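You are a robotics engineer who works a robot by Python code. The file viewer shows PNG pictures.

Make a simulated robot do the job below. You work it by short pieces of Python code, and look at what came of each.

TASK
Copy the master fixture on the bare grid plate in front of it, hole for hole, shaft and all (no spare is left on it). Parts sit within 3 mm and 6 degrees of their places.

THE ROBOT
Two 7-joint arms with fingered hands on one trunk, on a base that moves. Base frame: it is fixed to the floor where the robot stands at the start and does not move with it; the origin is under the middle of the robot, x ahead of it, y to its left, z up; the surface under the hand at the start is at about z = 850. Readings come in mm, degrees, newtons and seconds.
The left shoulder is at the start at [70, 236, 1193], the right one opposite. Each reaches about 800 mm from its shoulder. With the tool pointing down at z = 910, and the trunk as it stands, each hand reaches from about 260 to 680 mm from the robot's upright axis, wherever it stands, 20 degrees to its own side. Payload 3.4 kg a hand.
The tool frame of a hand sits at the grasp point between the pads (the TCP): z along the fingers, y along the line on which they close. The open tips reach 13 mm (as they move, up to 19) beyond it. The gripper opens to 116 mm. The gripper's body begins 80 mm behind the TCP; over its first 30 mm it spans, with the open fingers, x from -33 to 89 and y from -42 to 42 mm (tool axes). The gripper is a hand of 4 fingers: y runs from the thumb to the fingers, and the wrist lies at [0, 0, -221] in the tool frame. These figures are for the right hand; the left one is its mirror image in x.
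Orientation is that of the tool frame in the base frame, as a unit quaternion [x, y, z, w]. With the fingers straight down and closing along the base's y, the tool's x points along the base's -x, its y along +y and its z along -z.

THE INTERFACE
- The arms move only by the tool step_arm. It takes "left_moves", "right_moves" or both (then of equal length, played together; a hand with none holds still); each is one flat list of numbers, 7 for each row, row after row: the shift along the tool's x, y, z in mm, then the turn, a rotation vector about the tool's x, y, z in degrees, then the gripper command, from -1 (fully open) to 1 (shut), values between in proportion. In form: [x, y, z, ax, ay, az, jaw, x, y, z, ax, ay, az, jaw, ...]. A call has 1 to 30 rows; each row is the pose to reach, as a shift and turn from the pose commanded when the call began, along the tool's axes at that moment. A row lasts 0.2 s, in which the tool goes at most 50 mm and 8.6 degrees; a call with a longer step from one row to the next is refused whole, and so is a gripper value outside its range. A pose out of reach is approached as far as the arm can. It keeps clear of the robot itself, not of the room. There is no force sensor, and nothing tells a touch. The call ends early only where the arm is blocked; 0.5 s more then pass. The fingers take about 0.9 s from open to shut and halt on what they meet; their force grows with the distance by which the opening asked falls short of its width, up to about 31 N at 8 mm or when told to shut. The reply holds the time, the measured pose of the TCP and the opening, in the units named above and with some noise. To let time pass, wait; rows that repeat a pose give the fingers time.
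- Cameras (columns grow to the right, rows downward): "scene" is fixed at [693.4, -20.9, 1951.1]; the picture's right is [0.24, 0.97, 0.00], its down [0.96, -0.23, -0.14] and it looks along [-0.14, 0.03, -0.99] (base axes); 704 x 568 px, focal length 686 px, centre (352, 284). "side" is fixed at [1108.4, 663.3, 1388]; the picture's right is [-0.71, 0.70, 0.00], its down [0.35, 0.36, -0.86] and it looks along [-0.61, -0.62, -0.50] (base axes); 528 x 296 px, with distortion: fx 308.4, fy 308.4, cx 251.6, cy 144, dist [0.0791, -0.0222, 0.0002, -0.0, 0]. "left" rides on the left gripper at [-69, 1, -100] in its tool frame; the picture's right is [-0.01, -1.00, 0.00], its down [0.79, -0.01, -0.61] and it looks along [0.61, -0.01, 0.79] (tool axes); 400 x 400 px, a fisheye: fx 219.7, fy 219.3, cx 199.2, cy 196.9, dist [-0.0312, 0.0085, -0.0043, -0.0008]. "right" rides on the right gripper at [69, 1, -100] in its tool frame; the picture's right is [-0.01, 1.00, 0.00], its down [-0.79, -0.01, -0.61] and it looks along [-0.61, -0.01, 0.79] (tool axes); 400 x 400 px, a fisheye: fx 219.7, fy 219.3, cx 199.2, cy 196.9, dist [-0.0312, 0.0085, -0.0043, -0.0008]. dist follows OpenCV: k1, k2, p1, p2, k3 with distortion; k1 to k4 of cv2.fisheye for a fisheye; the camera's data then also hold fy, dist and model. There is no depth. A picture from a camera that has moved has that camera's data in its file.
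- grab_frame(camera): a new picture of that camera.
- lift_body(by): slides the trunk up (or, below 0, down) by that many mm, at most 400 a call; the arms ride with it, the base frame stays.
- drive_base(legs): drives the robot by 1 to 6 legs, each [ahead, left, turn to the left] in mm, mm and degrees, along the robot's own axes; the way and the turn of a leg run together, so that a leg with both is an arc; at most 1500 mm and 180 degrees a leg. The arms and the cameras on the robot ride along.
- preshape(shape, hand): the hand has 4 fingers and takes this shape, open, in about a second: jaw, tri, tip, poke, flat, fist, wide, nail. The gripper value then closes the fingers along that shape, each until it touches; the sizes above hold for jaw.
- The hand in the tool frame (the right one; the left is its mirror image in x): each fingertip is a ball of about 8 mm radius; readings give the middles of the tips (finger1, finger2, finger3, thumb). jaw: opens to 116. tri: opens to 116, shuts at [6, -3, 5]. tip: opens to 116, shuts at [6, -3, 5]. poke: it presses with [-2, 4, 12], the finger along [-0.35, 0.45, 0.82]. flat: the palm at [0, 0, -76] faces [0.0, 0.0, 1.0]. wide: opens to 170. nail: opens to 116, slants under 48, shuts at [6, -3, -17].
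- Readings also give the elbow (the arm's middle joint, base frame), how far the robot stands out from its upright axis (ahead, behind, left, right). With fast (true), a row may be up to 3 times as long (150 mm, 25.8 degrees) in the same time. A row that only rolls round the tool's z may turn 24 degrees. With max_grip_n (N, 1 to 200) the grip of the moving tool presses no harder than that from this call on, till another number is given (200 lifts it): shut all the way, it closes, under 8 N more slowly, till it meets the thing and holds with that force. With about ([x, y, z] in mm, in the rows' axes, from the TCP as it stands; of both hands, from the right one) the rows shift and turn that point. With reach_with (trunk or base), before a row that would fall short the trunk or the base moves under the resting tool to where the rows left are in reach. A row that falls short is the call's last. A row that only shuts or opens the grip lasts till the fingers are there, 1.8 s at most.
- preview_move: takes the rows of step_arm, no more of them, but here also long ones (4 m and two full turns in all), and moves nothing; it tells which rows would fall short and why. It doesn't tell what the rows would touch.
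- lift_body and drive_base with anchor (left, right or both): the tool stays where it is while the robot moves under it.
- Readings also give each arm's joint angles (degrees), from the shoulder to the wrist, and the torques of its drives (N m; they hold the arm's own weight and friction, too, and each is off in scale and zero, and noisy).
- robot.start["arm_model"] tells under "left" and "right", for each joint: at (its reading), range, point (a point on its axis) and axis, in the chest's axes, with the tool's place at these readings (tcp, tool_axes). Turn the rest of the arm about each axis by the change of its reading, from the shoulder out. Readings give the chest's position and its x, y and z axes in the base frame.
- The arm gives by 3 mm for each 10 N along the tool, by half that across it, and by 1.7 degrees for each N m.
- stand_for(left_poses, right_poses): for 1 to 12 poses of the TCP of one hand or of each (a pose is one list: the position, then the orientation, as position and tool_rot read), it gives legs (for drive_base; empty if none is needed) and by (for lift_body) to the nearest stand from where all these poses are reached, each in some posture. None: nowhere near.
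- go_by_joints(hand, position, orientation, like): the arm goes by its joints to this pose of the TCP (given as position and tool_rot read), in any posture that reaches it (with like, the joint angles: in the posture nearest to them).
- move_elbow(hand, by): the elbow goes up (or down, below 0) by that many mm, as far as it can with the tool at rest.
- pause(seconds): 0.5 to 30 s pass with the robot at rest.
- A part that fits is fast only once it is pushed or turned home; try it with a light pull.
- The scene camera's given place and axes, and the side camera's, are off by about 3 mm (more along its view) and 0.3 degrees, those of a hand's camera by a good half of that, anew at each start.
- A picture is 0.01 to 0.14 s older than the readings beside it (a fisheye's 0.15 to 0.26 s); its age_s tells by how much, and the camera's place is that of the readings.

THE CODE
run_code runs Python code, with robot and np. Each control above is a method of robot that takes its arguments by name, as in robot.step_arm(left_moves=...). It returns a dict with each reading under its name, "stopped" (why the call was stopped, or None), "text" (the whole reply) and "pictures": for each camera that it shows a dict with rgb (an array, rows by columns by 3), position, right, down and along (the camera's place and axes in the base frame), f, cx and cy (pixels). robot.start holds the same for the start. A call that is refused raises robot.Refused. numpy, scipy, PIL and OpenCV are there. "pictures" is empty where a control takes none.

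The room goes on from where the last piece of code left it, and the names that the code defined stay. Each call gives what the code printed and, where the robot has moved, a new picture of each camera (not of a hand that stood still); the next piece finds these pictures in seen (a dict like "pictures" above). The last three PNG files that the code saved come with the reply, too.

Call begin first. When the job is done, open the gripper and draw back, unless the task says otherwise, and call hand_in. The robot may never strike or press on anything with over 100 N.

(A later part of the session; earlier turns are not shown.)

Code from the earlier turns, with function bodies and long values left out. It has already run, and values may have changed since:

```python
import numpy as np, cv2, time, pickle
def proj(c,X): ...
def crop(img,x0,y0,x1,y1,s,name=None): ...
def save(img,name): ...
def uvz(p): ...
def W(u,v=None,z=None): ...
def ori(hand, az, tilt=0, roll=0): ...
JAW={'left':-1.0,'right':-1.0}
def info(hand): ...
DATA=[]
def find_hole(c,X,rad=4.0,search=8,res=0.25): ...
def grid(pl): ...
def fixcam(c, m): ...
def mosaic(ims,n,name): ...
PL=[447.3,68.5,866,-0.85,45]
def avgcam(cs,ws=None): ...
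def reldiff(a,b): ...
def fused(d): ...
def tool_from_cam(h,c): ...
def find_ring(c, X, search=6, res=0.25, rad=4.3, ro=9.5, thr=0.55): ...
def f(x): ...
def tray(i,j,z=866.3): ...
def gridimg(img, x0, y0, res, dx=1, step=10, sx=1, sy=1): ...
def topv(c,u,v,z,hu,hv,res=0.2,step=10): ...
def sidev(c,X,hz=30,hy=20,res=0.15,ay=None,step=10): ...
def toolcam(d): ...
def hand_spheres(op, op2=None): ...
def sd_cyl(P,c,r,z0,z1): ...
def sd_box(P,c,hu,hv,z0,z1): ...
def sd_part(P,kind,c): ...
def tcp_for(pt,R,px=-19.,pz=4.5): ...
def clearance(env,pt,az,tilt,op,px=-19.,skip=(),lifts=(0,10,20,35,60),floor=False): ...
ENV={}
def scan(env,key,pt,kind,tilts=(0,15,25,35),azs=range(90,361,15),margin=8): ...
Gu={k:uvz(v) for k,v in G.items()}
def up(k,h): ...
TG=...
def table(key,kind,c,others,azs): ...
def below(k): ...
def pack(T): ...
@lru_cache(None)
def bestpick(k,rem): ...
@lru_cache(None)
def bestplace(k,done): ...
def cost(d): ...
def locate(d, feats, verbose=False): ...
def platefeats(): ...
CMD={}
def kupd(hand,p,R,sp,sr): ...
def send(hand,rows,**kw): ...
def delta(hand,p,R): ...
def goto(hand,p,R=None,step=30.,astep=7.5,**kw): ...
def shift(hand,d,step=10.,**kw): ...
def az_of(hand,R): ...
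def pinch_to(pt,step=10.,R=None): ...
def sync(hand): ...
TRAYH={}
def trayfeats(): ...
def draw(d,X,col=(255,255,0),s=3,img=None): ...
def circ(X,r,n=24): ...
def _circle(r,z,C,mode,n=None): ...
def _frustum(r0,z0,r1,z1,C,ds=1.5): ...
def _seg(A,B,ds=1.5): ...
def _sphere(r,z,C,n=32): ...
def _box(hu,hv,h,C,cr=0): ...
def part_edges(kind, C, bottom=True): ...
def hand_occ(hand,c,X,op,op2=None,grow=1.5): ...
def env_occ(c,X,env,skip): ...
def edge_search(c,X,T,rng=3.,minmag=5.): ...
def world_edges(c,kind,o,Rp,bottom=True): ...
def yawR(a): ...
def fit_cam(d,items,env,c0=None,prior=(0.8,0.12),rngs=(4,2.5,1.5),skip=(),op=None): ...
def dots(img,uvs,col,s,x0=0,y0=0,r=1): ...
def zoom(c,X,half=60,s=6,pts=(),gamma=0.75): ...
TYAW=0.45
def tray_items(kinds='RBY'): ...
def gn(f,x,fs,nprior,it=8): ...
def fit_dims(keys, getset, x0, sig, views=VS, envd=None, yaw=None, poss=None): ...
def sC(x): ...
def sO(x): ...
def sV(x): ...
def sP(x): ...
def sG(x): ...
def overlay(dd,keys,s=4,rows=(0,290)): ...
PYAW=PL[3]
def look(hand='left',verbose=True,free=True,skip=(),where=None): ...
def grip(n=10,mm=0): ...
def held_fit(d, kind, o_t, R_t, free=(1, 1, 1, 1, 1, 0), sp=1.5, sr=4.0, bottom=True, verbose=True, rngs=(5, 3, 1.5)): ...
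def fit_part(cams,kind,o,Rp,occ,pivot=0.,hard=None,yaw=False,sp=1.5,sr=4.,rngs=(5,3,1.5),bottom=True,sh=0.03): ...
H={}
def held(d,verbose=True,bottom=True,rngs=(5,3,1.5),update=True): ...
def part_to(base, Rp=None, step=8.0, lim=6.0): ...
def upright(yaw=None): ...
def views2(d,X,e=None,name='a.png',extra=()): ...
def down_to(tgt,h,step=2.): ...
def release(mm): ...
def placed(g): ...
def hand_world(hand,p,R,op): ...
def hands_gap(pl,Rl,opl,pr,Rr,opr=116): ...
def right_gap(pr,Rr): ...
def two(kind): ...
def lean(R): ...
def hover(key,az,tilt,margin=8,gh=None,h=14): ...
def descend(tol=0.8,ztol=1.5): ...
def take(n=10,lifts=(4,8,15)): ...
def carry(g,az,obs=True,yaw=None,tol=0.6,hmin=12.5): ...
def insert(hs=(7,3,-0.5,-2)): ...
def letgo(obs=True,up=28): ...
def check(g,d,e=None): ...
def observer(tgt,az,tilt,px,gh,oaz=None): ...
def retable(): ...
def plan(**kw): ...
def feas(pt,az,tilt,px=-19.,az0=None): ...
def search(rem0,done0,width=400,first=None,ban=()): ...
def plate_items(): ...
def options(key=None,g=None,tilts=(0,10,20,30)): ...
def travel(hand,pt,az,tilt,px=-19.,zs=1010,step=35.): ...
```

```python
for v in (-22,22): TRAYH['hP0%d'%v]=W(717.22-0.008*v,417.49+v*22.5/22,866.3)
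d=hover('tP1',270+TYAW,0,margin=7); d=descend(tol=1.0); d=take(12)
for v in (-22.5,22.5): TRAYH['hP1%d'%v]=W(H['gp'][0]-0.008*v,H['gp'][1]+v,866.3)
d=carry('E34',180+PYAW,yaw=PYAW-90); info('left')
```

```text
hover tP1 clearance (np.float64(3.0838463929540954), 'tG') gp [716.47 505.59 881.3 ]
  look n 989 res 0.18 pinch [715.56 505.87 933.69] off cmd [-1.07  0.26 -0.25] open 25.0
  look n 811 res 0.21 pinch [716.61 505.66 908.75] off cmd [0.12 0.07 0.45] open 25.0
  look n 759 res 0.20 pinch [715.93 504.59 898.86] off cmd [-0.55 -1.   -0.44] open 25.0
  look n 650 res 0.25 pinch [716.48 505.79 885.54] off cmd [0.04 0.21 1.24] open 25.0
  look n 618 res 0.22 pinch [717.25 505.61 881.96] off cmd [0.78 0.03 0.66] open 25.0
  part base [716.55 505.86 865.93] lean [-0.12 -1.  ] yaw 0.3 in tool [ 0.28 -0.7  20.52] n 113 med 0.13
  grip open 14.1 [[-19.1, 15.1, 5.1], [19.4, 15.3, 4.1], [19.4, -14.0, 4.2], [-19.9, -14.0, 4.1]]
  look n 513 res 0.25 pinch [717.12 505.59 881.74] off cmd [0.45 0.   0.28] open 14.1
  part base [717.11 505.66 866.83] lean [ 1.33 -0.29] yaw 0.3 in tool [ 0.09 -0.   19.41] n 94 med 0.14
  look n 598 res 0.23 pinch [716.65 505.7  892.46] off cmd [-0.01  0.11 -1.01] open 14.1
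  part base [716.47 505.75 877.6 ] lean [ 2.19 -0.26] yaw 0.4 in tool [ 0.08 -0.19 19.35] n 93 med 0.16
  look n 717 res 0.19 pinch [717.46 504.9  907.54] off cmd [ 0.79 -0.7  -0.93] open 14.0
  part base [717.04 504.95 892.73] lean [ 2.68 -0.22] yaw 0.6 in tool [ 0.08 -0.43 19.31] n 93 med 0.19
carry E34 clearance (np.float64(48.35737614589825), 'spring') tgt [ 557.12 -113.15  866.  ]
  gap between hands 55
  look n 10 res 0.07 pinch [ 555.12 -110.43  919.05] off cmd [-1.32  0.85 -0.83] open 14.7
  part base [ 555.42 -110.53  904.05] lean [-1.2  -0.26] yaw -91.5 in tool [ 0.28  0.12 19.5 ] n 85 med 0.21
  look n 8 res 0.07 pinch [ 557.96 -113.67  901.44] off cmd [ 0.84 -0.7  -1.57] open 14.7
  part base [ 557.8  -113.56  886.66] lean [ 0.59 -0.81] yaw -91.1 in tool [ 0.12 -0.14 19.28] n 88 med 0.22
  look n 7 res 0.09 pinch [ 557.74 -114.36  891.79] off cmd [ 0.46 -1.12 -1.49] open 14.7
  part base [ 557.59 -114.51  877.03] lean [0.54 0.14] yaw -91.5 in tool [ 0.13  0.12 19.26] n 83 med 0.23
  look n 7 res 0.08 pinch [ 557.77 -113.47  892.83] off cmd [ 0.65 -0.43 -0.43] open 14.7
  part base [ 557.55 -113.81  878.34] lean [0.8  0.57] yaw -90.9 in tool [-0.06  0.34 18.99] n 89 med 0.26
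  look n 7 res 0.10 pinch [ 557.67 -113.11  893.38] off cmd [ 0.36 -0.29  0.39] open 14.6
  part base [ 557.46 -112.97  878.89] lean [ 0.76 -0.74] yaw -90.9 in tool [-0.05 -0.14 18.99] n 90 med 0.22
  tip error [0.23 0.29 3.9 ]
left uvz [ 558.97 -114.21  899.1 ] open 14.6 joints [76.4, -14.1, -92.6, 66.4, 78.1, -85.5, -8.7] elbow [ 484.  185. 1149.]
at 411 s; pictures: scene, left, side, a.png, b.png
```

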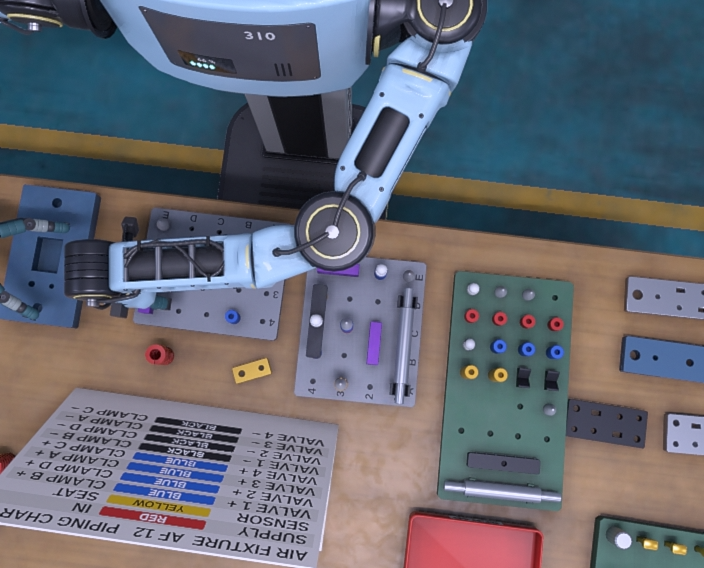

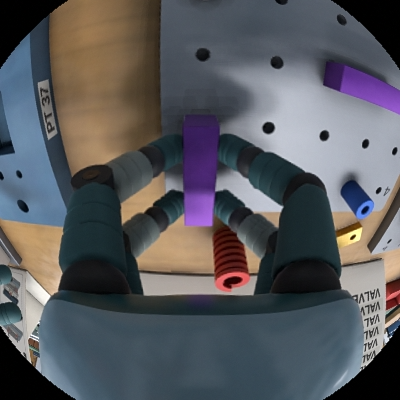

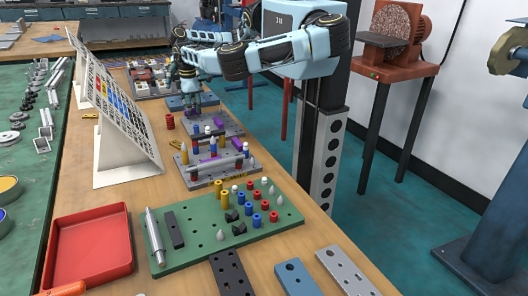

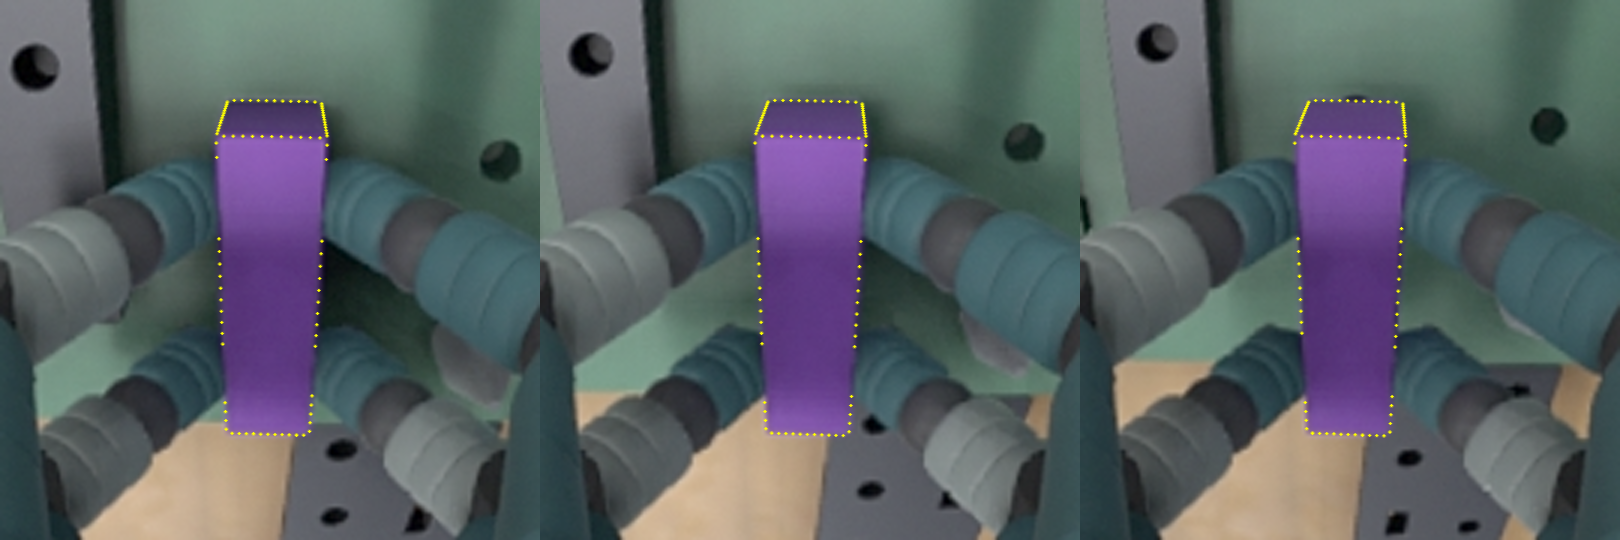

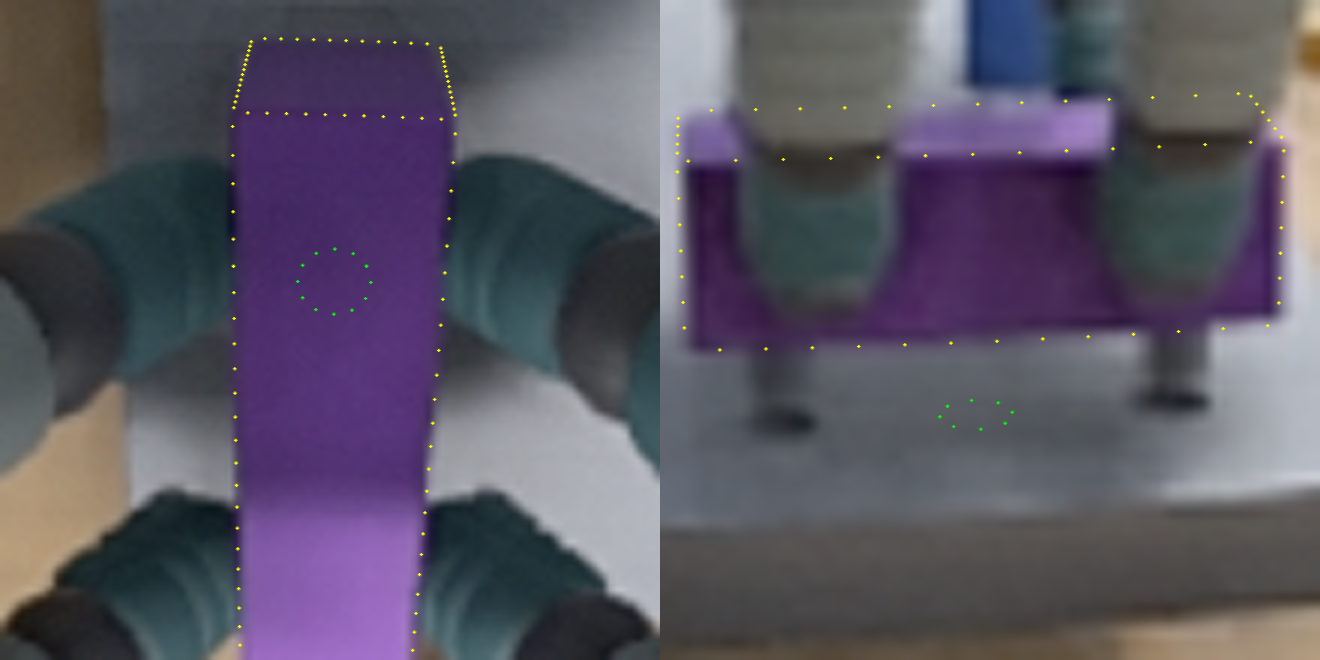

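```python
d=insert(); d=letgo()
plan(ban=(40,))
options('tR3','D1r',(10,20,30)); options(None,'A1r',(10,20,30))
```

```text
part base [ 557.21 -113.32  873.84] lean [0.76 0.21] yaw -91.0 in tool [-0.03  0.1  19.  ] n 92 med 0.28
  part base [ 557.1 -113.6  869.1] lean [0.64 0.81] yaw -90.8 in tool [-0.    0.31 19.02] n 91 med 0.30
  part base [ 557.22 -114.04  866.53] lean [0.58 1.46] yaw -91.0 in tool [-0.04  0.53 19.03] n 91 med 0.29
  part base [ 557.21 -113.73  866.24] lean [-0.3  0.6] yaw -90.9 in tool [ 0.11  0.21 18.73] n 94 med 0.36
  open 27.3
  look n 8 res 0.08 pinch [ 557.68 -112.9   907.27] off cmd [0.35 0.39 0.78] open 27.3
  check E34 offset [ 0.46 -0.23  0.  ] lean [-0.67 -0.23] yaw 0.5 n 86 med 0.28
0.9889778980699077
tB3 E2b tilt 20 pick 8.1 az 225 place 11.7 az 180
tR3 C3r tilt 20 pick 18.9 az 280 place 13.6 az 150
tY0 A3y tilt 0 pick 20.1 az 120 place 9.3 az 90
tY1 D4y tilt 20 pick 20.0 az 215 place 22.0 az 240
tB2 C3b tilt 20 pick 8.1 az 225 place 18.2 az 210
tC2 A3c tilt 0 pick 12.9 az 320 place 17.1 az 90
tR2 D1r tilt 20 pick 18.9 az 280 place 9.1 az 220
tO0 E2o tilt 20 pick 11.7 az 400 place 32.1 az 180
tR0 B4r tilt 10 pick 10.7 az 405 place 16.8 az 120
tR1 A1r tilt 30 pick 14.3 az 360 place 7.1 az 230
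tC4 C3c tilt 20 pick 18.5 az 190 place 22.9 az 130
tV3 D1v tilt 20 pick 27.6 az 270 place 18.2 az 270
tV2 A1v tilt 0 pick 24.8 az 270 place 5.9 az 90
tS shaft tilt 0 pick -2.4 az 270 place 13.7 az 270
tG bridge tilt 0 pick 99.0 az 270 place 8.2 az 270
tO2 C4o tilt 20 pick 17.2 az 115 place 26.1 az 150
tR3 tilt 10 [(8.6, 320), (8.4, 315), (6.2, 325), (5.4, 310), (4.8, 385)]
tR3 tilt 20 [(6.3, 320), (4.8, 315), (4.3, 385), (4.0, 325), (3.9, 380)]
tR3 tilt 30 [(4.2, 400), (3.6, 320), (2.9, 375), (2.6, 255), (2.6, 115)]
D1r tilt 10 {60: -9, 80: 2, 100: 1, 120: -9, 140: 0, 160: 7, 180: 0, 200: 1, 220: 13, 240: 4, 260: 0, 280: 8, 300: 13}
D1r tilt 20 {60: -6, 80: 6, 100: 4, 120: -7, 140: 1, 160: 7, 180: 1, 200: 1, 220: 11, 240: 7, 260: 2, 280: 12, 300: 15}
D1r tilt 30 {60: 0, 80: 10, 100: 9, 120: 0, 140: 4, 160: 7, 180: 2, 200: -1, 220: 7, 240: 12, 260: 7, 280: 15, 300: 16}
A1r tilt 10 {60: -3, 80: 0, 100: -4, 120: -15, 140: -13, 160: -21, 180: -18, 200: -10, 220: 2, 240: -2, 260: -13, 280: -23, 300: -14}
A1r tilt 20 {60: -18, 80: -6, 100: -16, 120: -21, 140: -8, 160: -23, 180: -14, 200: -9, 220: 3, 240: -1, 260: -11, 280: -17, 300: -18}
A1r tilt 30 {60: -34, 80: -16, 100: -20, 120: -19, 140: -14, 160: -17, 180: -10, 200: -6, 220: 5, 240: 1, 260: -10, 280: -11, 300: -21}
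at 422 s; pictures: scene, left, side, c.png
```

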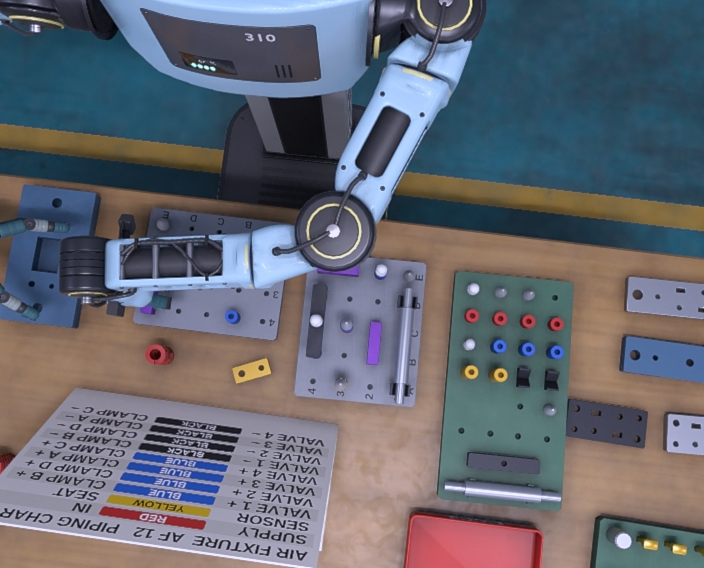

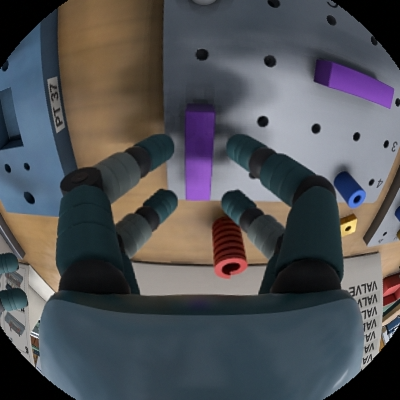

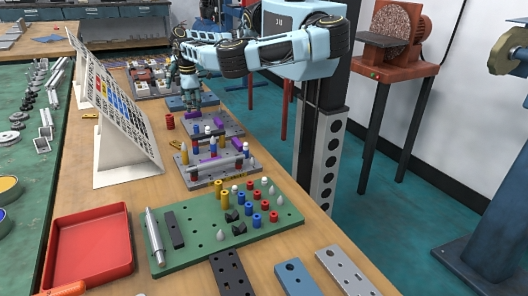

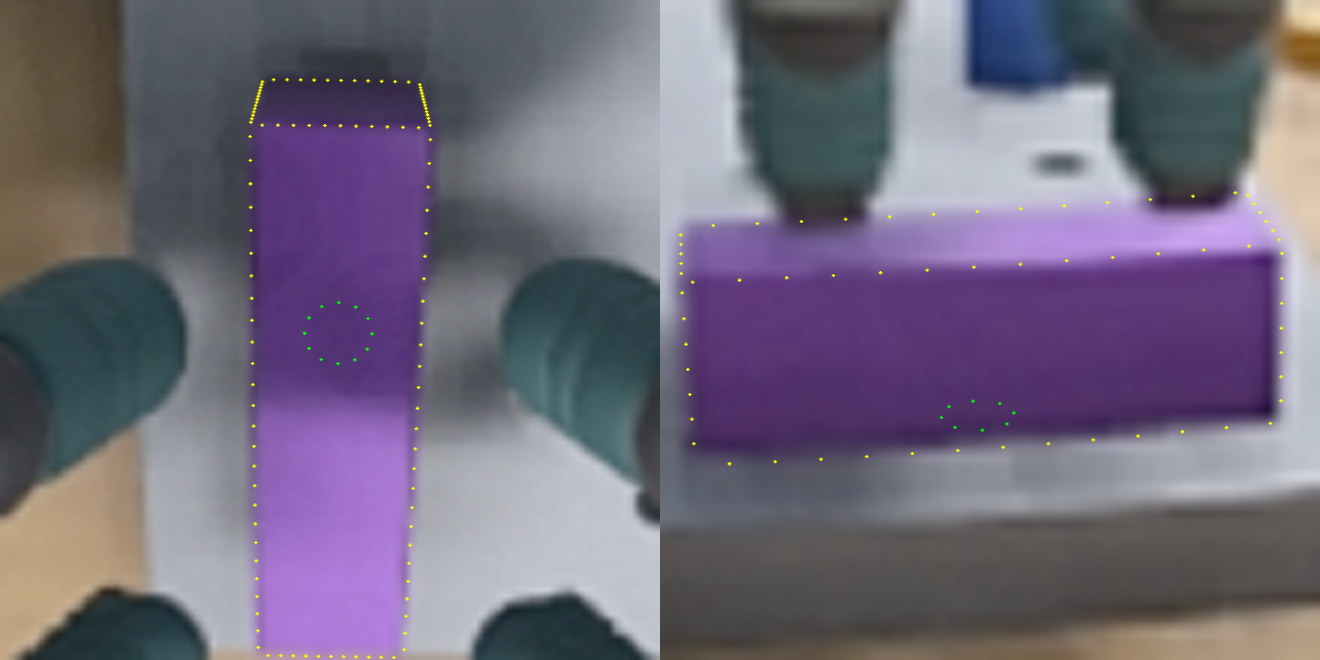

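```python
DM=[d_ for d_ in DATA if d_['tag']=='master']+[DATA[23]]
ML=[672,293,866,-91.5,45]
ME=['A4','C4','B3','D3','A2','D2','B1','C1']
def mgrid(x): return grid(list(x[:4])+[45])
print({k:uvz(v).round() for k,v in mgrid(ML).items() if k in ME})
obs=[]
for i,dd in enumerate(DM):
    c=fused(dd)
    for k in ME:
        h=find_hole(c,mgrid(ML)[k],rad=4.15,search=9)
        if h and h['rms']<0.25: obs.append((i,k,h['uv'])); print(i,k,uvz(h['X']-mgrid(ML)[k])[:2],end='; ')
def f(x):
    g_=mgrid(x); E=x[4:].reshape(-1,6); cs=[fixcam(fused(dd),e) for dd,e in zip(DM,E)]
    return np.concatenate([(proj(cs[i],g_[k])[0]-uv)/0.15 for i,k,uv in obs]+[E[:,:3].ravel()/0.5,E[:,3:].ravel()/0.1])
s=gn(f,np.r_[ML[:4],np.zeros(6*len(DM))],2,6*len(DM)); ML=list(s.x[:4])+[45]; print('\n',ML,np.median(abs(f(s.x)[:2*len(obs)]))*0.15)
for dd,e in zip(DM,s.x[4:].reshape(-1,6)): dd['ce']=fixcam(fused(dd),e)
MG={k:uvz(v) for k,v in mgrid(ML).items()}
def to_master(c):
    # same grid place on the master
    l=(c-Gu['A1']); a=np.radians(ML[3]-PL[3]); return MG['A1']+[l[0]*np.cos(a)-l[1]*np.sin(a),l[0]*np.sin(a)+l[1]*np.cos(a),l[2]]
ims=[]
for dd in (DM[2],DM[3]):
    im=crop((255*(dd['c']['rgb']/255.)**0.75).astype(np.uint8),50,0,350,290,3)
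    for g,(kind,c,_) in TG.items():
        k2='P' if kind=='Pu' else kind; o=W(to_master(c+[0,0,11*(kind=='S')])); X,T,_=world_edges(dd['ce'],k2,o,yawR(ML[3]-90*(kind=='Pu')))
        dots(im,proj(dd['ce'],X[::2]),(255,255,0),3,50,0)
    ims.append(im)
save(np.hstack(ims),'a.png')
```

```text
{'A2': array([671., 248., 866.]), 'A4': array([668., 158., 866.]), 'B1': array([627., 294., 866.]), 'B3': array([625., 204., 866.]), 'C1': array([582., 295., 866.]), 'C4': array([578., 160., 866.]), 'D2': array([536., 252., 866.]), 'D3': array([535., 207., 866.])}
0 D3 [-3.04 -5.79]; 0 D2 [-4.78 -5.78]; 0 C1 [-6.3  -3.81]; 1 A4 [-0.26 -1.98]; 1 C4 [-0.35 -4.97]; 1 A2 [-3.6  -2.08]; 2 A4 [-0.92 -2.6 ]; 2 C4 [-0.53 -5.85]; 3 A4 [-1.12 -0.38]; 3 B3 [-2.75 -2.26]; 3 D3 [-2.64 -5.84]; 3 A2 [-4.4  -0.64]; 3 D2 [-4.32 -5.86]; 3 B1 [-6.06 -2.42]; 3 C1 [-5.92 -4.22]; 4 D3 [-3.34 -6.94]; 4 A2 [-5.03 -2.01]; 4 D2 [-4.99 -6.87]; 4 B1 [-6.46 -3.87]; 4 C1 [-6.45 -5.38]; 5 B3 [-2.99 -3.88]; 5 D3 [-3.19 -7.45]; 5 A2 [-4.61 -2.02]; 5 D2 [-4.78 -7.14]; 6 B3 [-3.75 -2.94]; 6 D3 [-3.7  -6.31]; 6 A2 [-5.55 -1.41]; 6 D2 [-5.35 -6.32]; 6 C1 [-7.23 -4.43]; 
 [np.float64(665.8301048320039), np.float64(291.59530194050143), np.float64(865.8693953667002), np.float64(-89.36873733978942), 45] 0.03159389557726655
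at 422 s; pictures: a.png
```

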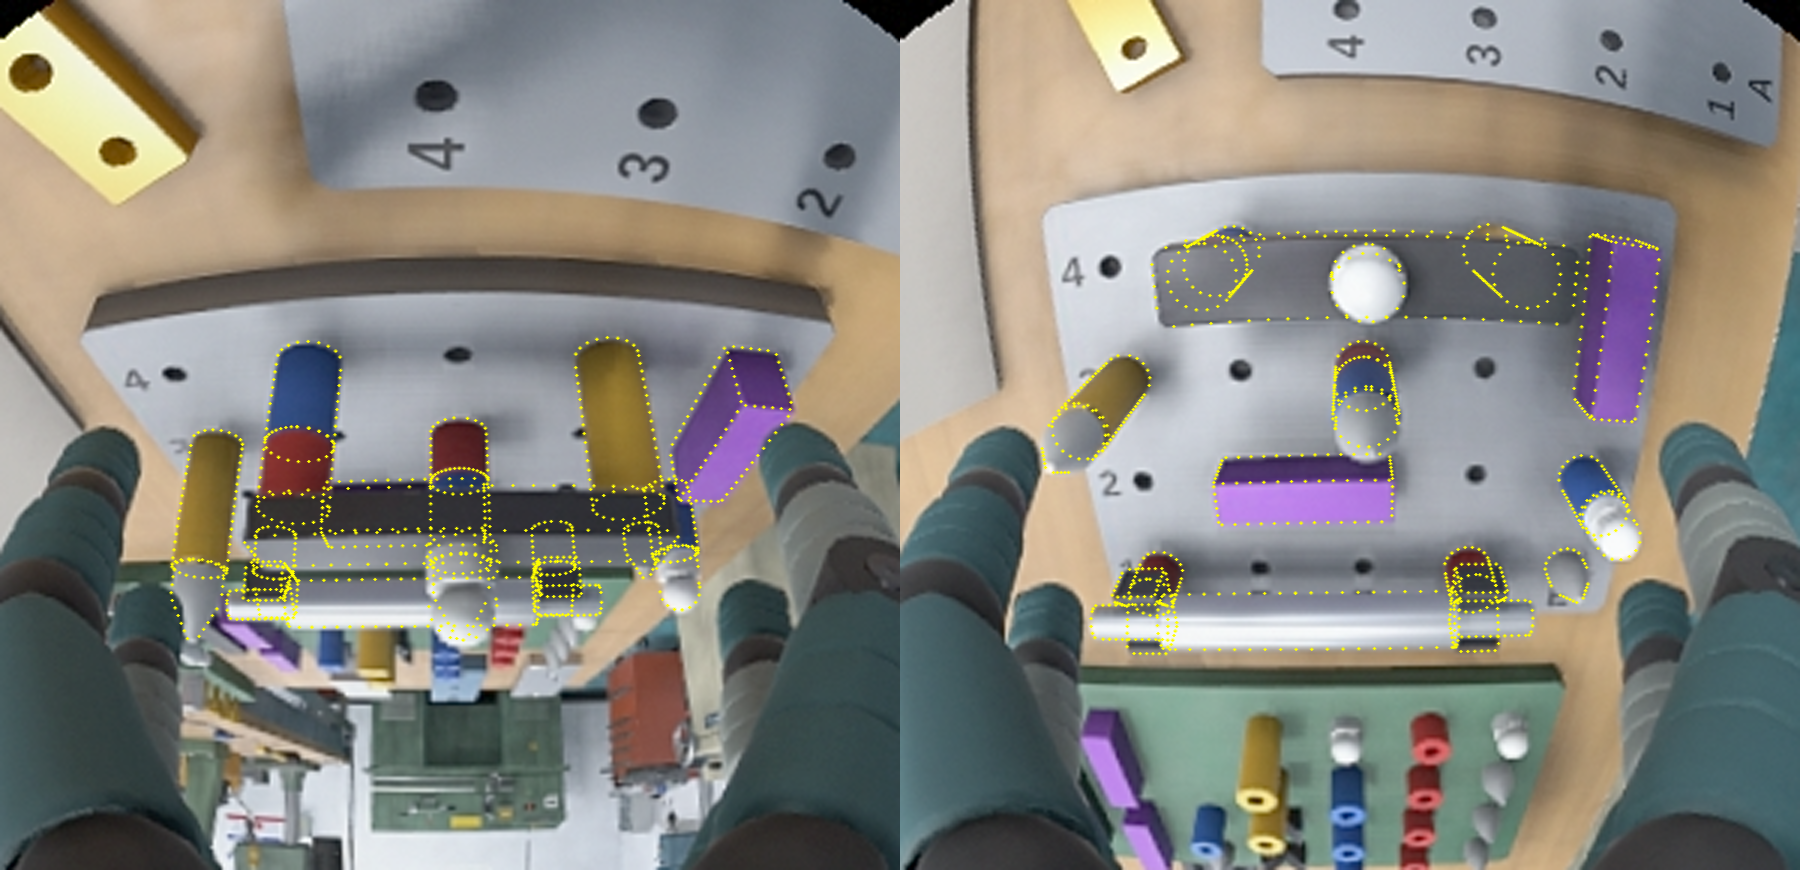

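```python
_sd=sd_part
def sd_part(P,kind,c):
    if kind in('Gu','Su','Vu'):
        Q=(P-c)[:,[1,0,2]]; return _sd(Q,kind[0],np.zeros(3))
    if kind in('P','Pu'): return sd_box(P,c,*((9,33) if kind=='P' else (33,9)),c[2],c[2]+22)
    return _sd(P,kind,c)
del ENV['master'],ENV['mshaft']
for g,(kind,c,_) in TG.items(): ENV['m'+g]=({'P':'Pu','Pu':'P','G':'Gu','S':'Su','V':'Vu'}.get(kind,kind),to_master(c))
FIX={k:ENV[k] for k in ENV if k in('spring','mE34','mbridge','mC4o','mD4y','mB4b','mB4r','mA3y','mA3c','mE2b','mE2o','mshaft','mA1v','mD1v','mC3c','mE1c')}
retable(); plan(ban=(40,))
options(None,'A1r',(10,20,30)); options(None,'A3y',(10,20,30)); options(None,'C3r',(10,20,30)); options(None,'E2b',(10,20,30))
```

```text
0.5048572388629882
tY0 A3y tilt 20 pick 18.5 az 115 place 24.5 az 200
tB3 E2b tilt 20 pick 8.1 az 225 place 10.1 az 180
tR3 C3r tilt 20 pick 18.9 az 280 place 13.0 az 150
tY1 D4y tilt 20 pick 20.0 az 215 place 22.0 az 240
tB2 C3b tilt 20 pick 8.1 az 225 place 18.2 az 210
tC2 C3c tilt 10 pick 11.6 az 320 place 25.9 az 210
tR2 A1r tilt 20 pick 18.9 az 280 place 16.0 az 210
tO0 E2o tilt 20 pick 11.7 az 400 place 30.2 az 180
tR0 B4r tilt 10 pick 10.7 az 405 place 23.1 az 180
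tR1 D1r tilt 30 pick 14.3 az 360 place 9.5 az 150
tC4 A3c tilt 20 pick 18.5 az 190 place 28.4 az 200
tV3 D1v tilt 20 pick 27.6 az 270 place 16.4 az 270
tV2 A1v tilt 20 pick 15.3 az 270 place 20.3 az 270
tS shaft tilt 0 pick -2.4 az 270 place 12.2 az 270
tG bridge tilt 0 pick 99.0 az 270 place 8.2 az 270
tO2 C4o tilt 20 pick 17.2 az 115 place 26.1 az 150
A1r tilt 10 {60: 13, 80: 6, 100: -2, 120: 6, 140: 12, 160: 0, 180: 0, 200: 11, 220: 9, 240: 9, 260: 18, 280: 28, 300: 27}
A1r tilt 20 {60: 15, 80: 9, 100: 0, 120: 7, 140: 14, 160: 2, 180: 4, 200: 14, 220: 10, 240: 7, 260: 14, 280: 26, 300: 32}
A1r tilt 30 {60: 10, 80: 12, 100: 5, 120: 12, 140: 18, 160: 7, 180: 8, 200: 16, 220: 11, 240: 5, 260: 10, 280: 22, 300: 33}
A3y tilt 10 {60: 19, 80: 17, 100: 11, 120: 14, 140: 18, 160: 11, 180: 13, 200: 19, 220: 17, 240: 20, 260: 28, 280: 28, 300: 20}
A3y tilt 20 {60: 15, 80: 20, 100: 17, 120: 20, 140: 22, 160: 18, 180: 19, 200: 23, 220: 23, 240: 23, 260: 27, 280: 29, 300: 25}
A3y tilt 30 {60: -1, 80: 8, 100: 20, 120: 25, 140: 18, 160: 15, 180: 19, 200: 27, 220: 23, 240: 21, 260: 25, 280: 28, 300: 24}
C3r tilt 10 {60: 0, 80: -1, 100: -2, 120: 0, 140: 7, 160: 6, 180: -1, 200: 2, 220: 5, 240: 0, 260: -2, 280: -3, 300: -10}
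C3r tilt 20 {60: 2, 80: -1, 100: -3, 120: -1, 140: 7, 160: 9, 180: 2, 200: 4, 220: 2, 240: -1, 260: -3, 280: -1, 300: -4}
C3r tilt 30 {60: 3, 80: -2, 100: -4, 120: -3, 140: 5, 160: 12, 180: 6, 200: 6, 220: 0, 240: -3, 260: -4, 280: -1, 300: 2}
E2b tilt 10 {60: 4, 80: 2, 100: 2, 120: 5, 140: 0, 160: 0, 180: 6, 200: 0, 220: 0, 240: 6, 260: 2, 280: 2, 300: 5}
E2b tilt 20 {60: 4, 80: 2, 100: 2, 120: 7, 140: 5, 160: 6, 180: 10, 200: 5, 220: 5, 240: 6, 260: 2, 280: 2, 300: 4}
E2b tilt 30 {60: 3, 80: 1, 100: 2, 120: 7, 140: 12, 160: 12, 180: 15, 200: 12, 220: 12, 240: 6, 260: 2, 280: 1, 300: 3}
at 422 s; pictures: none, as the robot has not moved
```

```python
options('tB3',None,(20,25,30))
d=hover('tB3',225,24); d=descend(); d=take(10); d=carry('E2b',180)
```

```text
tB3 tilt 20 [(7.9, 225), (7.2, 315), (6.5, 155), (6.3, 320), (6.2, 230)]
tB3 tilt 25 [(7.1, 155), (7.0, 225), (6.9, 315), (6.7, 385), (6.2, 230)]
tB3 tilt 30 [(7.5, 390), (7.5, 155), (7.2, 385), (7.1, 150), (6.2, 230)]
hover tB3 clearance (np.float64(7.233433430782746), 'tB2') gp [582.2  526.48 889.3 ]
  look n 911 res 0.16 pinch [580.54 527.98 943.42] off cmd [-0.62  0.13  0.54] open 27.5
  look n 827 res 0.20 pinch [583.6  525.19 916.12] off cmd [ 1.42 -1.28 -0.2 ] open 27.5
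  look n 764 res 0.22 pinch [582.47 526.4  908.7 ] off cmd [ 0.28 -0.08  1.39] open 27.5
  look n 709 res 0.21 pinch [583.   525.57 893.68] off cmd [ 0.8  -0.91  1.37] open 27.5
  look n 694 res 0.21 pinch [581.83 525.44 890.3 ] off cmd [-0.37 -1.03  1.  ] open 27.5
  look n 693 res 0.21 pinch [581.61 525.52 890.45] off cmd [-0.59 -0.95  1.15] open 27.5
  look n 677 res 0.21 pinch [581.98 527.58 889.87] off cmd [-0.22  1.11  0.55] open 27.5
  look n 686 res 0.22 pinch [582.04 526.56 889.69] off cmd [-0.16  0.09  0.37] open 27.5
  part base [582.36 526.7  866.55] lean [-0.2  -0.72]  in tool [-28.09   0.17  25.78] n 96 med 0.28
  grip open 8.7 [[-19.5, 16.7, 4.1], [18.6, 4.5, 5.4], [19.0, -6.4, 4.2], [-18.9, -13.5, 4.2]]
  look n 591 res 0.21 pinch [581.93 526.63 889.3 ] off cmd [-0.21  0.12 -0.12] open 8.7
  part base [582.49 526.35 866.74] lean [ 1.32 -1.81]  in tool [-27.97   0.63  25.2 ] n 70 med 0.22
  look n 662 res 0.21 pinch [581.94 526.77 900.29] off cmd [-0.19  0.27 -1.14] open 8.7
  part base [582.52 526.42 877.73] lean [ 1.33 -1.68]  in tool [-27.99   0.67  25.19] n 71 med 0.20
  look n 748 res 0.18 pinch [583.04 526.04 916.02] off cmd [ 0.9  -0.47 -0.4 ] open 8.7
  part base [583.83 525.73 893.62] lean [ 0.84 -1.83]  in tool [-27.78   0.77  25.12] n 71 med 0.23
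carry E2b clearance (np.float64(12.365838716980889), 'pE34') tgt [ 489.62 -112.15  866.  ]
  gap between hands 39
  look n 11 res 0.07 pinch [ 490.14 -113.46  930.49] off cmd [-0.06 -0.93  0.78] open 9.0
  part base [ 490.12 -114.1   908.2 ] lean [0.26 0.62]  in tool [-28.15   0.74  24.82] n 68 med 0.22
  look n 10 res 0.06 pinch [ 490.25 -111.37  909.55] off cmd [ 0.67  0.49 -0.7 ] open 9.1
  part base [ 490.81 -111.61  887.88] lean [-1.19 -0.81]  in tool [-27.49   0.4   24.44] n 68 med 0.30
  look n 9 res 0.07 pinch [ 489.74 -110.64  899.75] off cmd [ 0.17  0.93 -0.35] open 9.1
  part base [ 489.42 -111.42  877.4 ] lean [1.08 0.41]  in tool [-28.25   0.71  24.85] n 67 med 0.21
  look n 9 res 0.09 pinch [ 489.55 -109.85  901.47] off cmd [-0.5   1.44  0.67] open 9.1
  part base [ 489.26 -110.65  879.11] lean [1.01 0.46]  in tool [-28.22   0.73  24.87] n 67 med 0.25
  look n 9 res 0.08 pinch [ 490.07 -111.52  900.98] off cmd [ 0.09 -0.23  0.15] open 9.1
  part base [ 489.79 -112.31  878.63] lean [1.03 0.44]  in tool [-28.21   0.72  24.87] n 67 med 0.22
  tip error [ 0.   -0.23  3.63]
at 468 s; pictures: scene, left, side, a.png, b.png
```

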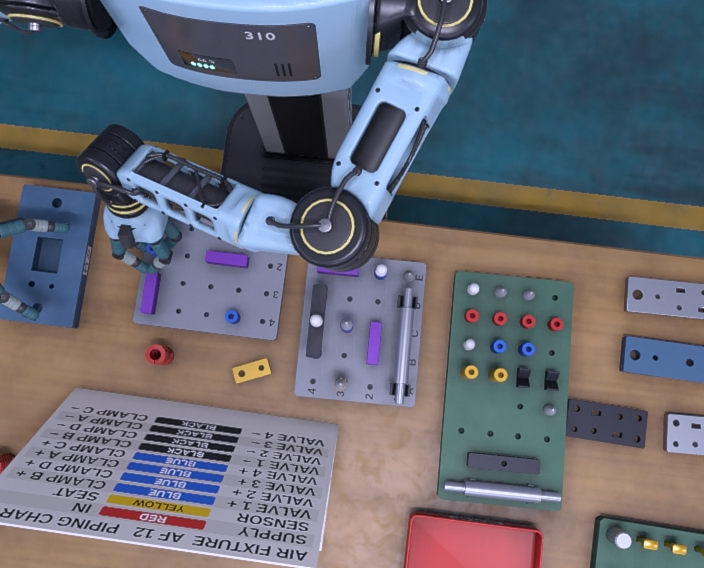

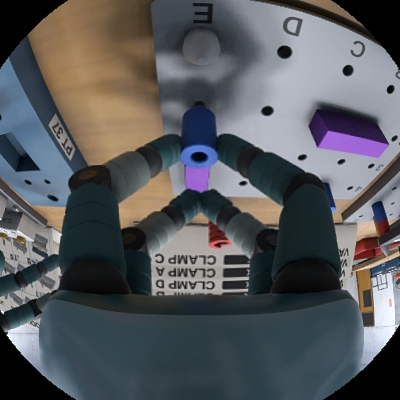

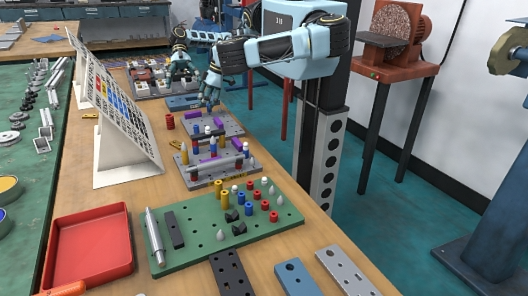

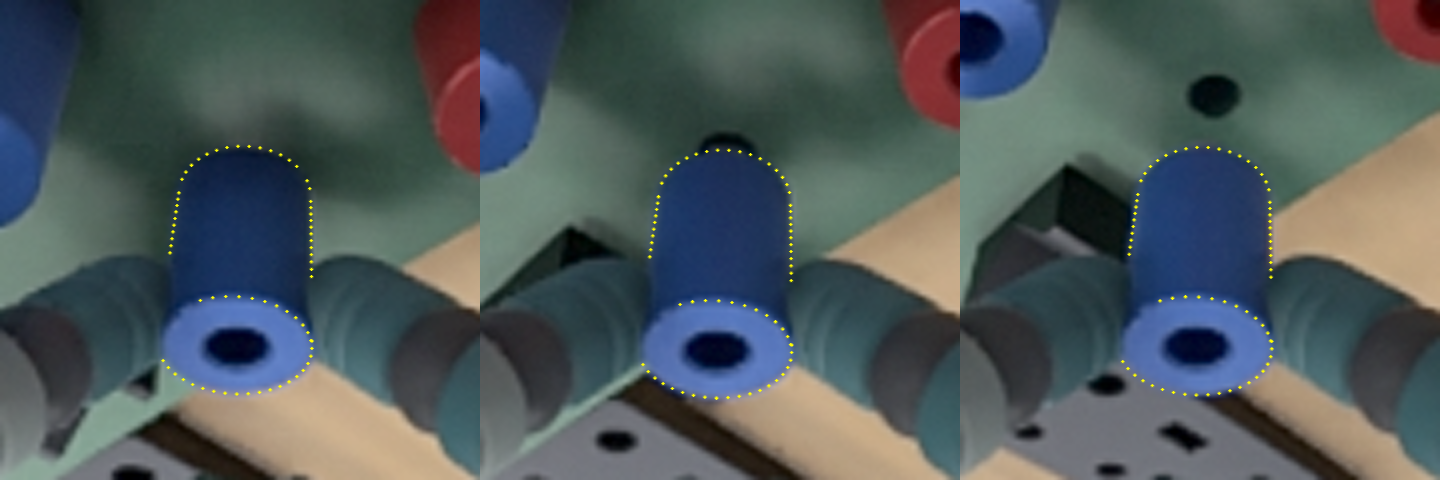

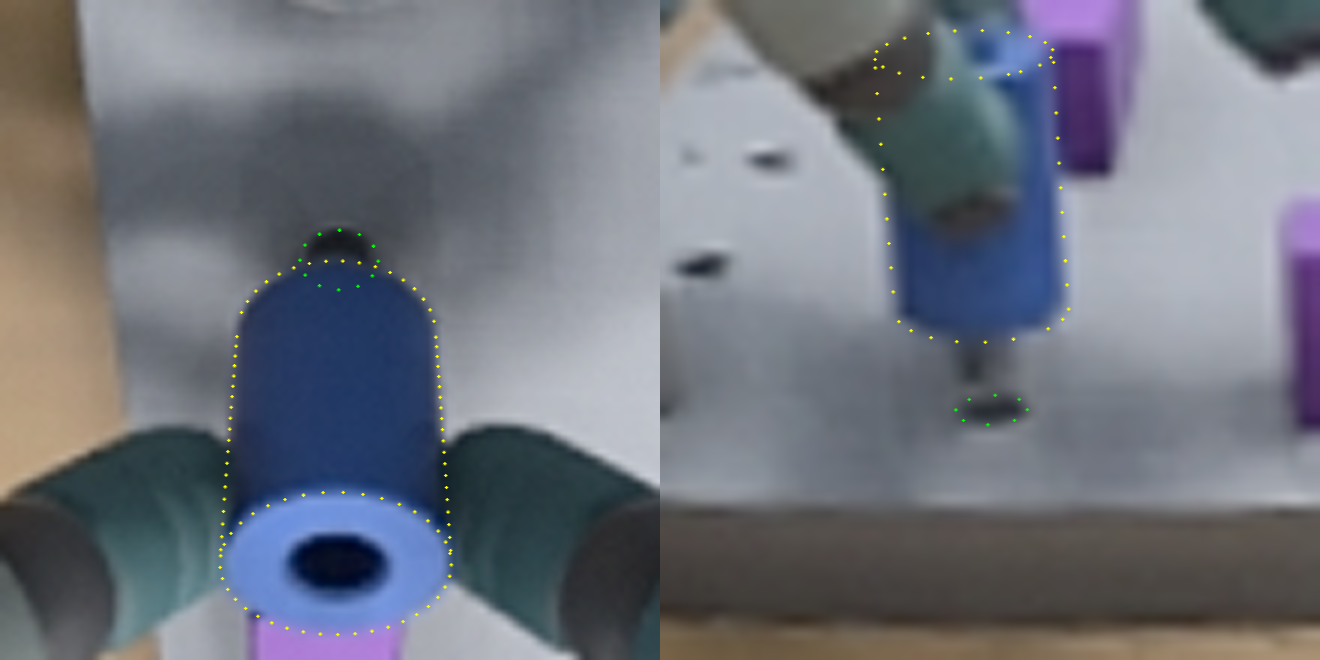

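```python
d=insert(); d=letgo()
options('tR3','D1r',(10,20,30)); options(None,'C3r',(10,20,30)); options('tB2',None,(20,25))
```

```text
part base [ 489.48 -112.44  872.26] lean [0.96 0.08]  in tool [-28.13   0.51  24.83] n 67 med 0.21
  part base [ 489.43 -112.61  868.95] lean [ 1.07 -1.6 ]  in tool [-28.18  -0.06  24.81] n 67 med 0.21
  part base [ 489.89 -112.57  865.9 ] lean [ 0.59 -0.16]  in tool [-27.94   0.56  24.82] n 68 med 0.20
  part base [ 490.02 -112.44  865.75] lean [ 0.15 -0.26]  in tool [-27.55   0.57  24.43] n 67 med 0.20
  open 27.6
  look n 10 res 0.06 pinch [ 489.56 -110.33  913.51] off cmd [-0.38  0.98 -0.82] open 27.6
  check E2b offset [ 0.35 -0.19 -0.01] lean [-0.15 -0.2 ] yaw -0.0 n 96 med 0.15
tR3 tilt 10 [(23.9, 275), (23.7, 280), (20.9, 285), (20.5, 270), (18.4, 290)]
tR3 tilt 20 [(18.9, 275), (18.8, 280), (16.2, 285), (15.5, 270), (14.1, 290)]
tR3 tilt 30 [(13.4, 280), (13.4, 275), (11.3, 285), (11.0, 305), (10.0, 270)]
D1r tilt 10 {60: -9, 80: 1, 100: 0, 120: -9, 140: 0, 160: 2, 180: -1, 200: 1, 220: 7, 240: 4, 260: -1, 280: 7, 300: 12}
D1r tilt 20 {60: -6, 80: 5, 100: 2, 120: -7, 140: 1, 160: 4, 180: 1, 200: 1, 220: 8, 240: 4, 260: 1, 280: 10, 300: 14}
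D1r tilt 30 {60: 0, 80: 9, 100: 5, 120: 0, 140: 4, 160: 7, 180: 2, 200: -1, 220: 7, 240: 2, 260: 5, 280: 13, 300: 16}
C3r tilt 10 {60: 0, 80: -1, 100: -2, 120: 0, 140: 7, 160: 6, 180: -1, 200: 2, 220: 5, 240: 0, 260: -2, 280: -3, 300: -10}
C3r tilt 20 {60: 2, 80: -1, 100: -3, 120: -1, 140: 7, 160: 9, 180: 2, 200: 4, 220: 2, 240: -1, 260: -3, 280: -1, 300: -4}
C3r tilt 30 {60: 3, 80: -2, 100: -4, 120: -3, 140: 5, 160: 12, 180: 6, 200: 6, 220: 0, 240: -3, 260: -4, 280: -1, 300: 2}
tB2 tilt 20 [(7.2, 315), (6.3, 320), (5.6, 310), (5.0, 155), (4.2, 220)]
tB2 tilt 25 [(6.9, 315), (6.2, 155), (5.5, 150), (5.3, 310), (5.0, 320)]
at 478 s; pictures: scene, left, side, c.png
```

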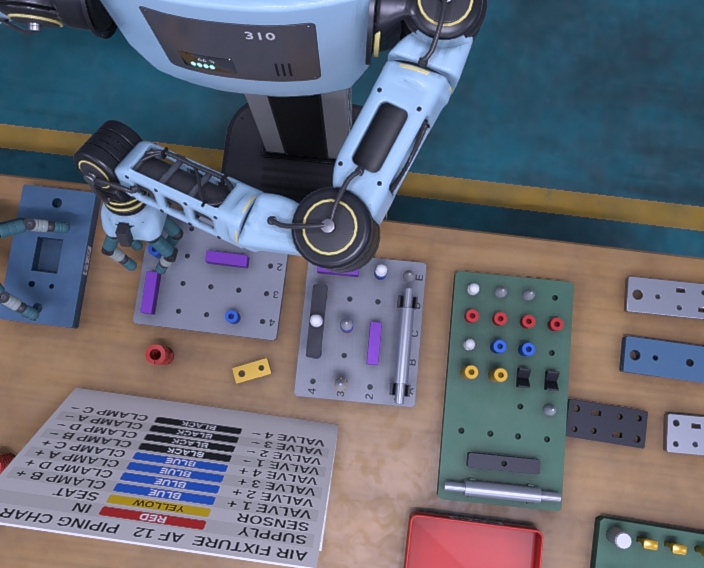

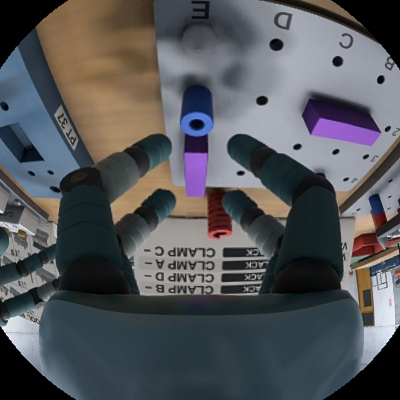

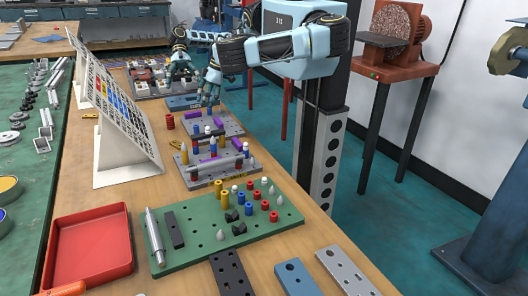

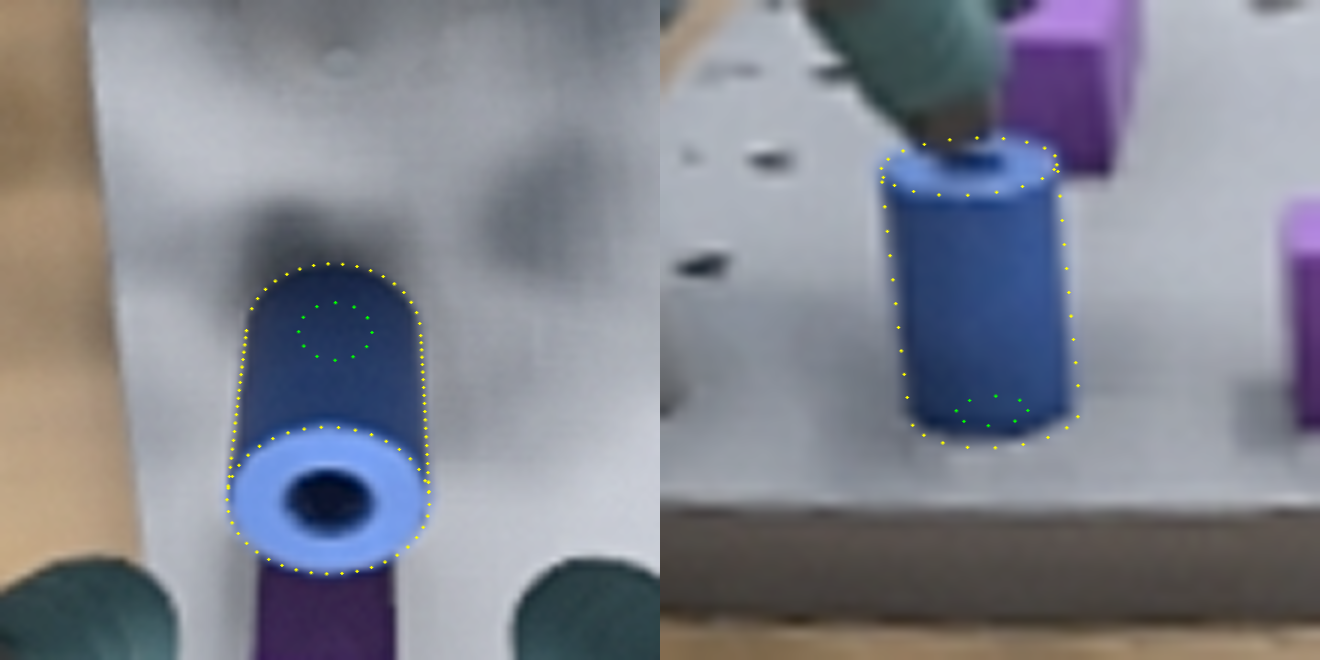

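```python
def full(key,paz,tilt,g,az,n=10,hs=(7,3,-0.5,-2),**kw):
    d=hover(key,paz,tilt,**kw); d=descend(); d=take(n); d=carry(g,az)
    err=np.linalg.norm((d['tip']-H['tgt'])[:2])
    if err>1.1 or d['part'][2]['med']>0.5: raise RuntimeError('look first')
    d=insert(hs); return letgo()
d=full('tR3',278,22,'C3r',153)
options('tB2',None,(20,25)); options('tR2',None,(20,25)); options('tY0',None,(20,25))
```

```text
hover tR3 clearance (np.float64(18.867233675963604), 'tC2') gp [538.2  526.15 879.3 ]
  look n 607 res 0.25 pinch [539.48 525.97 934.29] off cmd [ 1.61 -0.29  1.09] open 26.6
  look n 621 res 0.30 pinch [539.38 526.79 905.84] off cmd [ 1.29  0.66 -0.46] open 26.6
  look n 618 res 0.31 pinch [538.09 526.63 898.51] off cmd [-0.01  0.48  1.22] open 26.6
  look n 571 res 0.32 pinch [539.07 526.67 882.05] off cmd [ 0.98  0.54 -0.26] open 26.6
  look n 553 res 0.29 pinch [538.7  526.74 879.12] off cmd [ 0.51  0.59 -0.18] open 26.6
  part base [538.06 526.36 866.23] lean [ 0.7  -0.87]  in tool [-24.1   -0.63  16.34] n 82 med 0.22
  grip open 8.7 [[-18.2, 16.4, 4.2], [19.1, 5.9, 4.2], [19.0, -5.2, 3.3], [-18.7, -14.3, 4.6]]
  look n 494 res 0.30 pinch [538.46 526.74 878.84] off cmd [ 0.13  0.46 -0.44] open 8.7
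  part base [538.77 526.63 866.06] lean [ 2.43 -1.24]  in tool [-23.91   0.36  16.3 ] n 53 med 0.26
  look n 532 res 0.32 pinch [538.29 525.85 890.38] off cmd [-0.08 -0.44 -0.89] open 8.6
  part base [539.11 525.8  877.58] lean [ 1.07 -1.38]  in tool [-23.93   0.82  16.31] n 53 med 0.18
  look n 553 res 0.27 pinch [537.72 525.68 905.36] off cmd [-0.65 -0.63 -0.9 ] open 8.6
  part base [538.52 525.84 892.7 ] lean [ 1.13 -2.27]  in tool [-23.7    0.82  16.26] n 52 med 0.26
carry C3r clearance (np.float64(13.02836572475592), 'pB4b') tgt [535.95 -22.83 866.  ]
  gap between hands 130
  look n 7 res 0.07 pinch [533.37 -22.43 917.28] off cmd [-1.03 -0.24 -0.82] open 8.8
  part base [532.68 -23.13 904.78] lean [-0.62  0.75]  in tool [-23.96   0.96  15.97] n 53 med 0.37
  look n 7 res 0.11 pinch [537.31 -22.13 901.42] off cmd [0.56 0.11 0.86] open 8.8
  part base [536.28 -22.52 888.82] lean [ 0.95 -0.69]  in tool [-24.19   0.93  16.  ] n 53 med 0.29
  look n 7 res 0.16 pinch [536.9  -20.59 892.33] off cmd [-0.06  1.78  1.19] open 8.8
  part base [535.91 -21.06 879.68] lean [ 0.86 -0.3 ]  in tool [-24.14   1.03  16.06] n 53 med 0.31
  look n 6 res 0.11 pinch [536.66 -21.62 892.15] off cmd [-0.29  0.65  0.99] open 8.8
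  part base [535.72 -22.1  879.47] lean [ 0.67 -0.27]  in tool [-24.11   1.02  16.11] n 52 med 0.32
  look n 6 res 0.08 pinch [537.78 -21.68 890.66] off cmd [ 0.88  0.6  -0.54] open 8.8
  part base [536.79 -22.15 877.98] lean [ 0.97 -0.23]  in tool [-24.15   1.03  16.09] n 52 med 0.27
  look n 6 res 0.10 pinch [537.47 -22.68 891.08] off cmd [ 0.52 -0.37 -0.11] open 8.8
  part base [536.53 -23.18 878.37] lean [ 0.72 -0.18]  in tool [-24.1    1.03  16.14] n 52 med 0.25
  tip error [ 0.47 -0.33  3.37]
  part base [535.68 -23.44 872.68] lean [-0.31 -0.1 ]  in tool [-23.88   0.86  16.21] n 52 med 0.25
  part base [536.05 -23.46 869.42] lean [ 2.02 -0.02]  in tool [-24.31   1.03  16.03] n 53 med 0.34
  part base [535.63 -22.84 866.85] lean [ 1.16 -0.14]  in tool [-23.9    0.96  15.49] n 53 med 0.34
  part base [535.66 -22.83 866.12] lean [0.77 0.33]  in tool [-23.65   0.82  15.27] n 51 med 0.36
  open 28.9
  look n 7 res 0.12 pinch [536.4  -22.54 904.31] off cmd [-0.49 -0.25 -0.4 ] open 28.9
  check C3r offset [ 0.29 -0.13 -0.02] lean [-0.49  0.42] yaw 0.0 n 82 med 0.22
tB2 tilt 20 [(7.2, 315), (6.3, 320), (5.6, 310), (5.0, 155), (4.2, 220)]
tB2 tilt 25 [(6.9, 315), (6.2, 155), (5.5, 150), (5.3, 310), (5.0, 320)]
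tR2 tilt 20 [(1.8, 375), (1.2, 310), (0.8, 250), (0.7, 245), (0.2, 370)]
tR2 tilt 25 [(2.4, 375), (1.1, 245), (0.8, 115), (0.7, 380), (0.6, 370)]
tY0 tilt 20 [(18.7, 115), (16.0, 120), (13.2, 125), (10.4, 130), (7.7, 135)]
tY0 tilt 25 [(17.5, 115), (14.6, 120), (11.7, 125), (8.9, 130), (6.9, 270)]
at 530 s; pictures: scene, left, side, a.png, b.png, c.png
```

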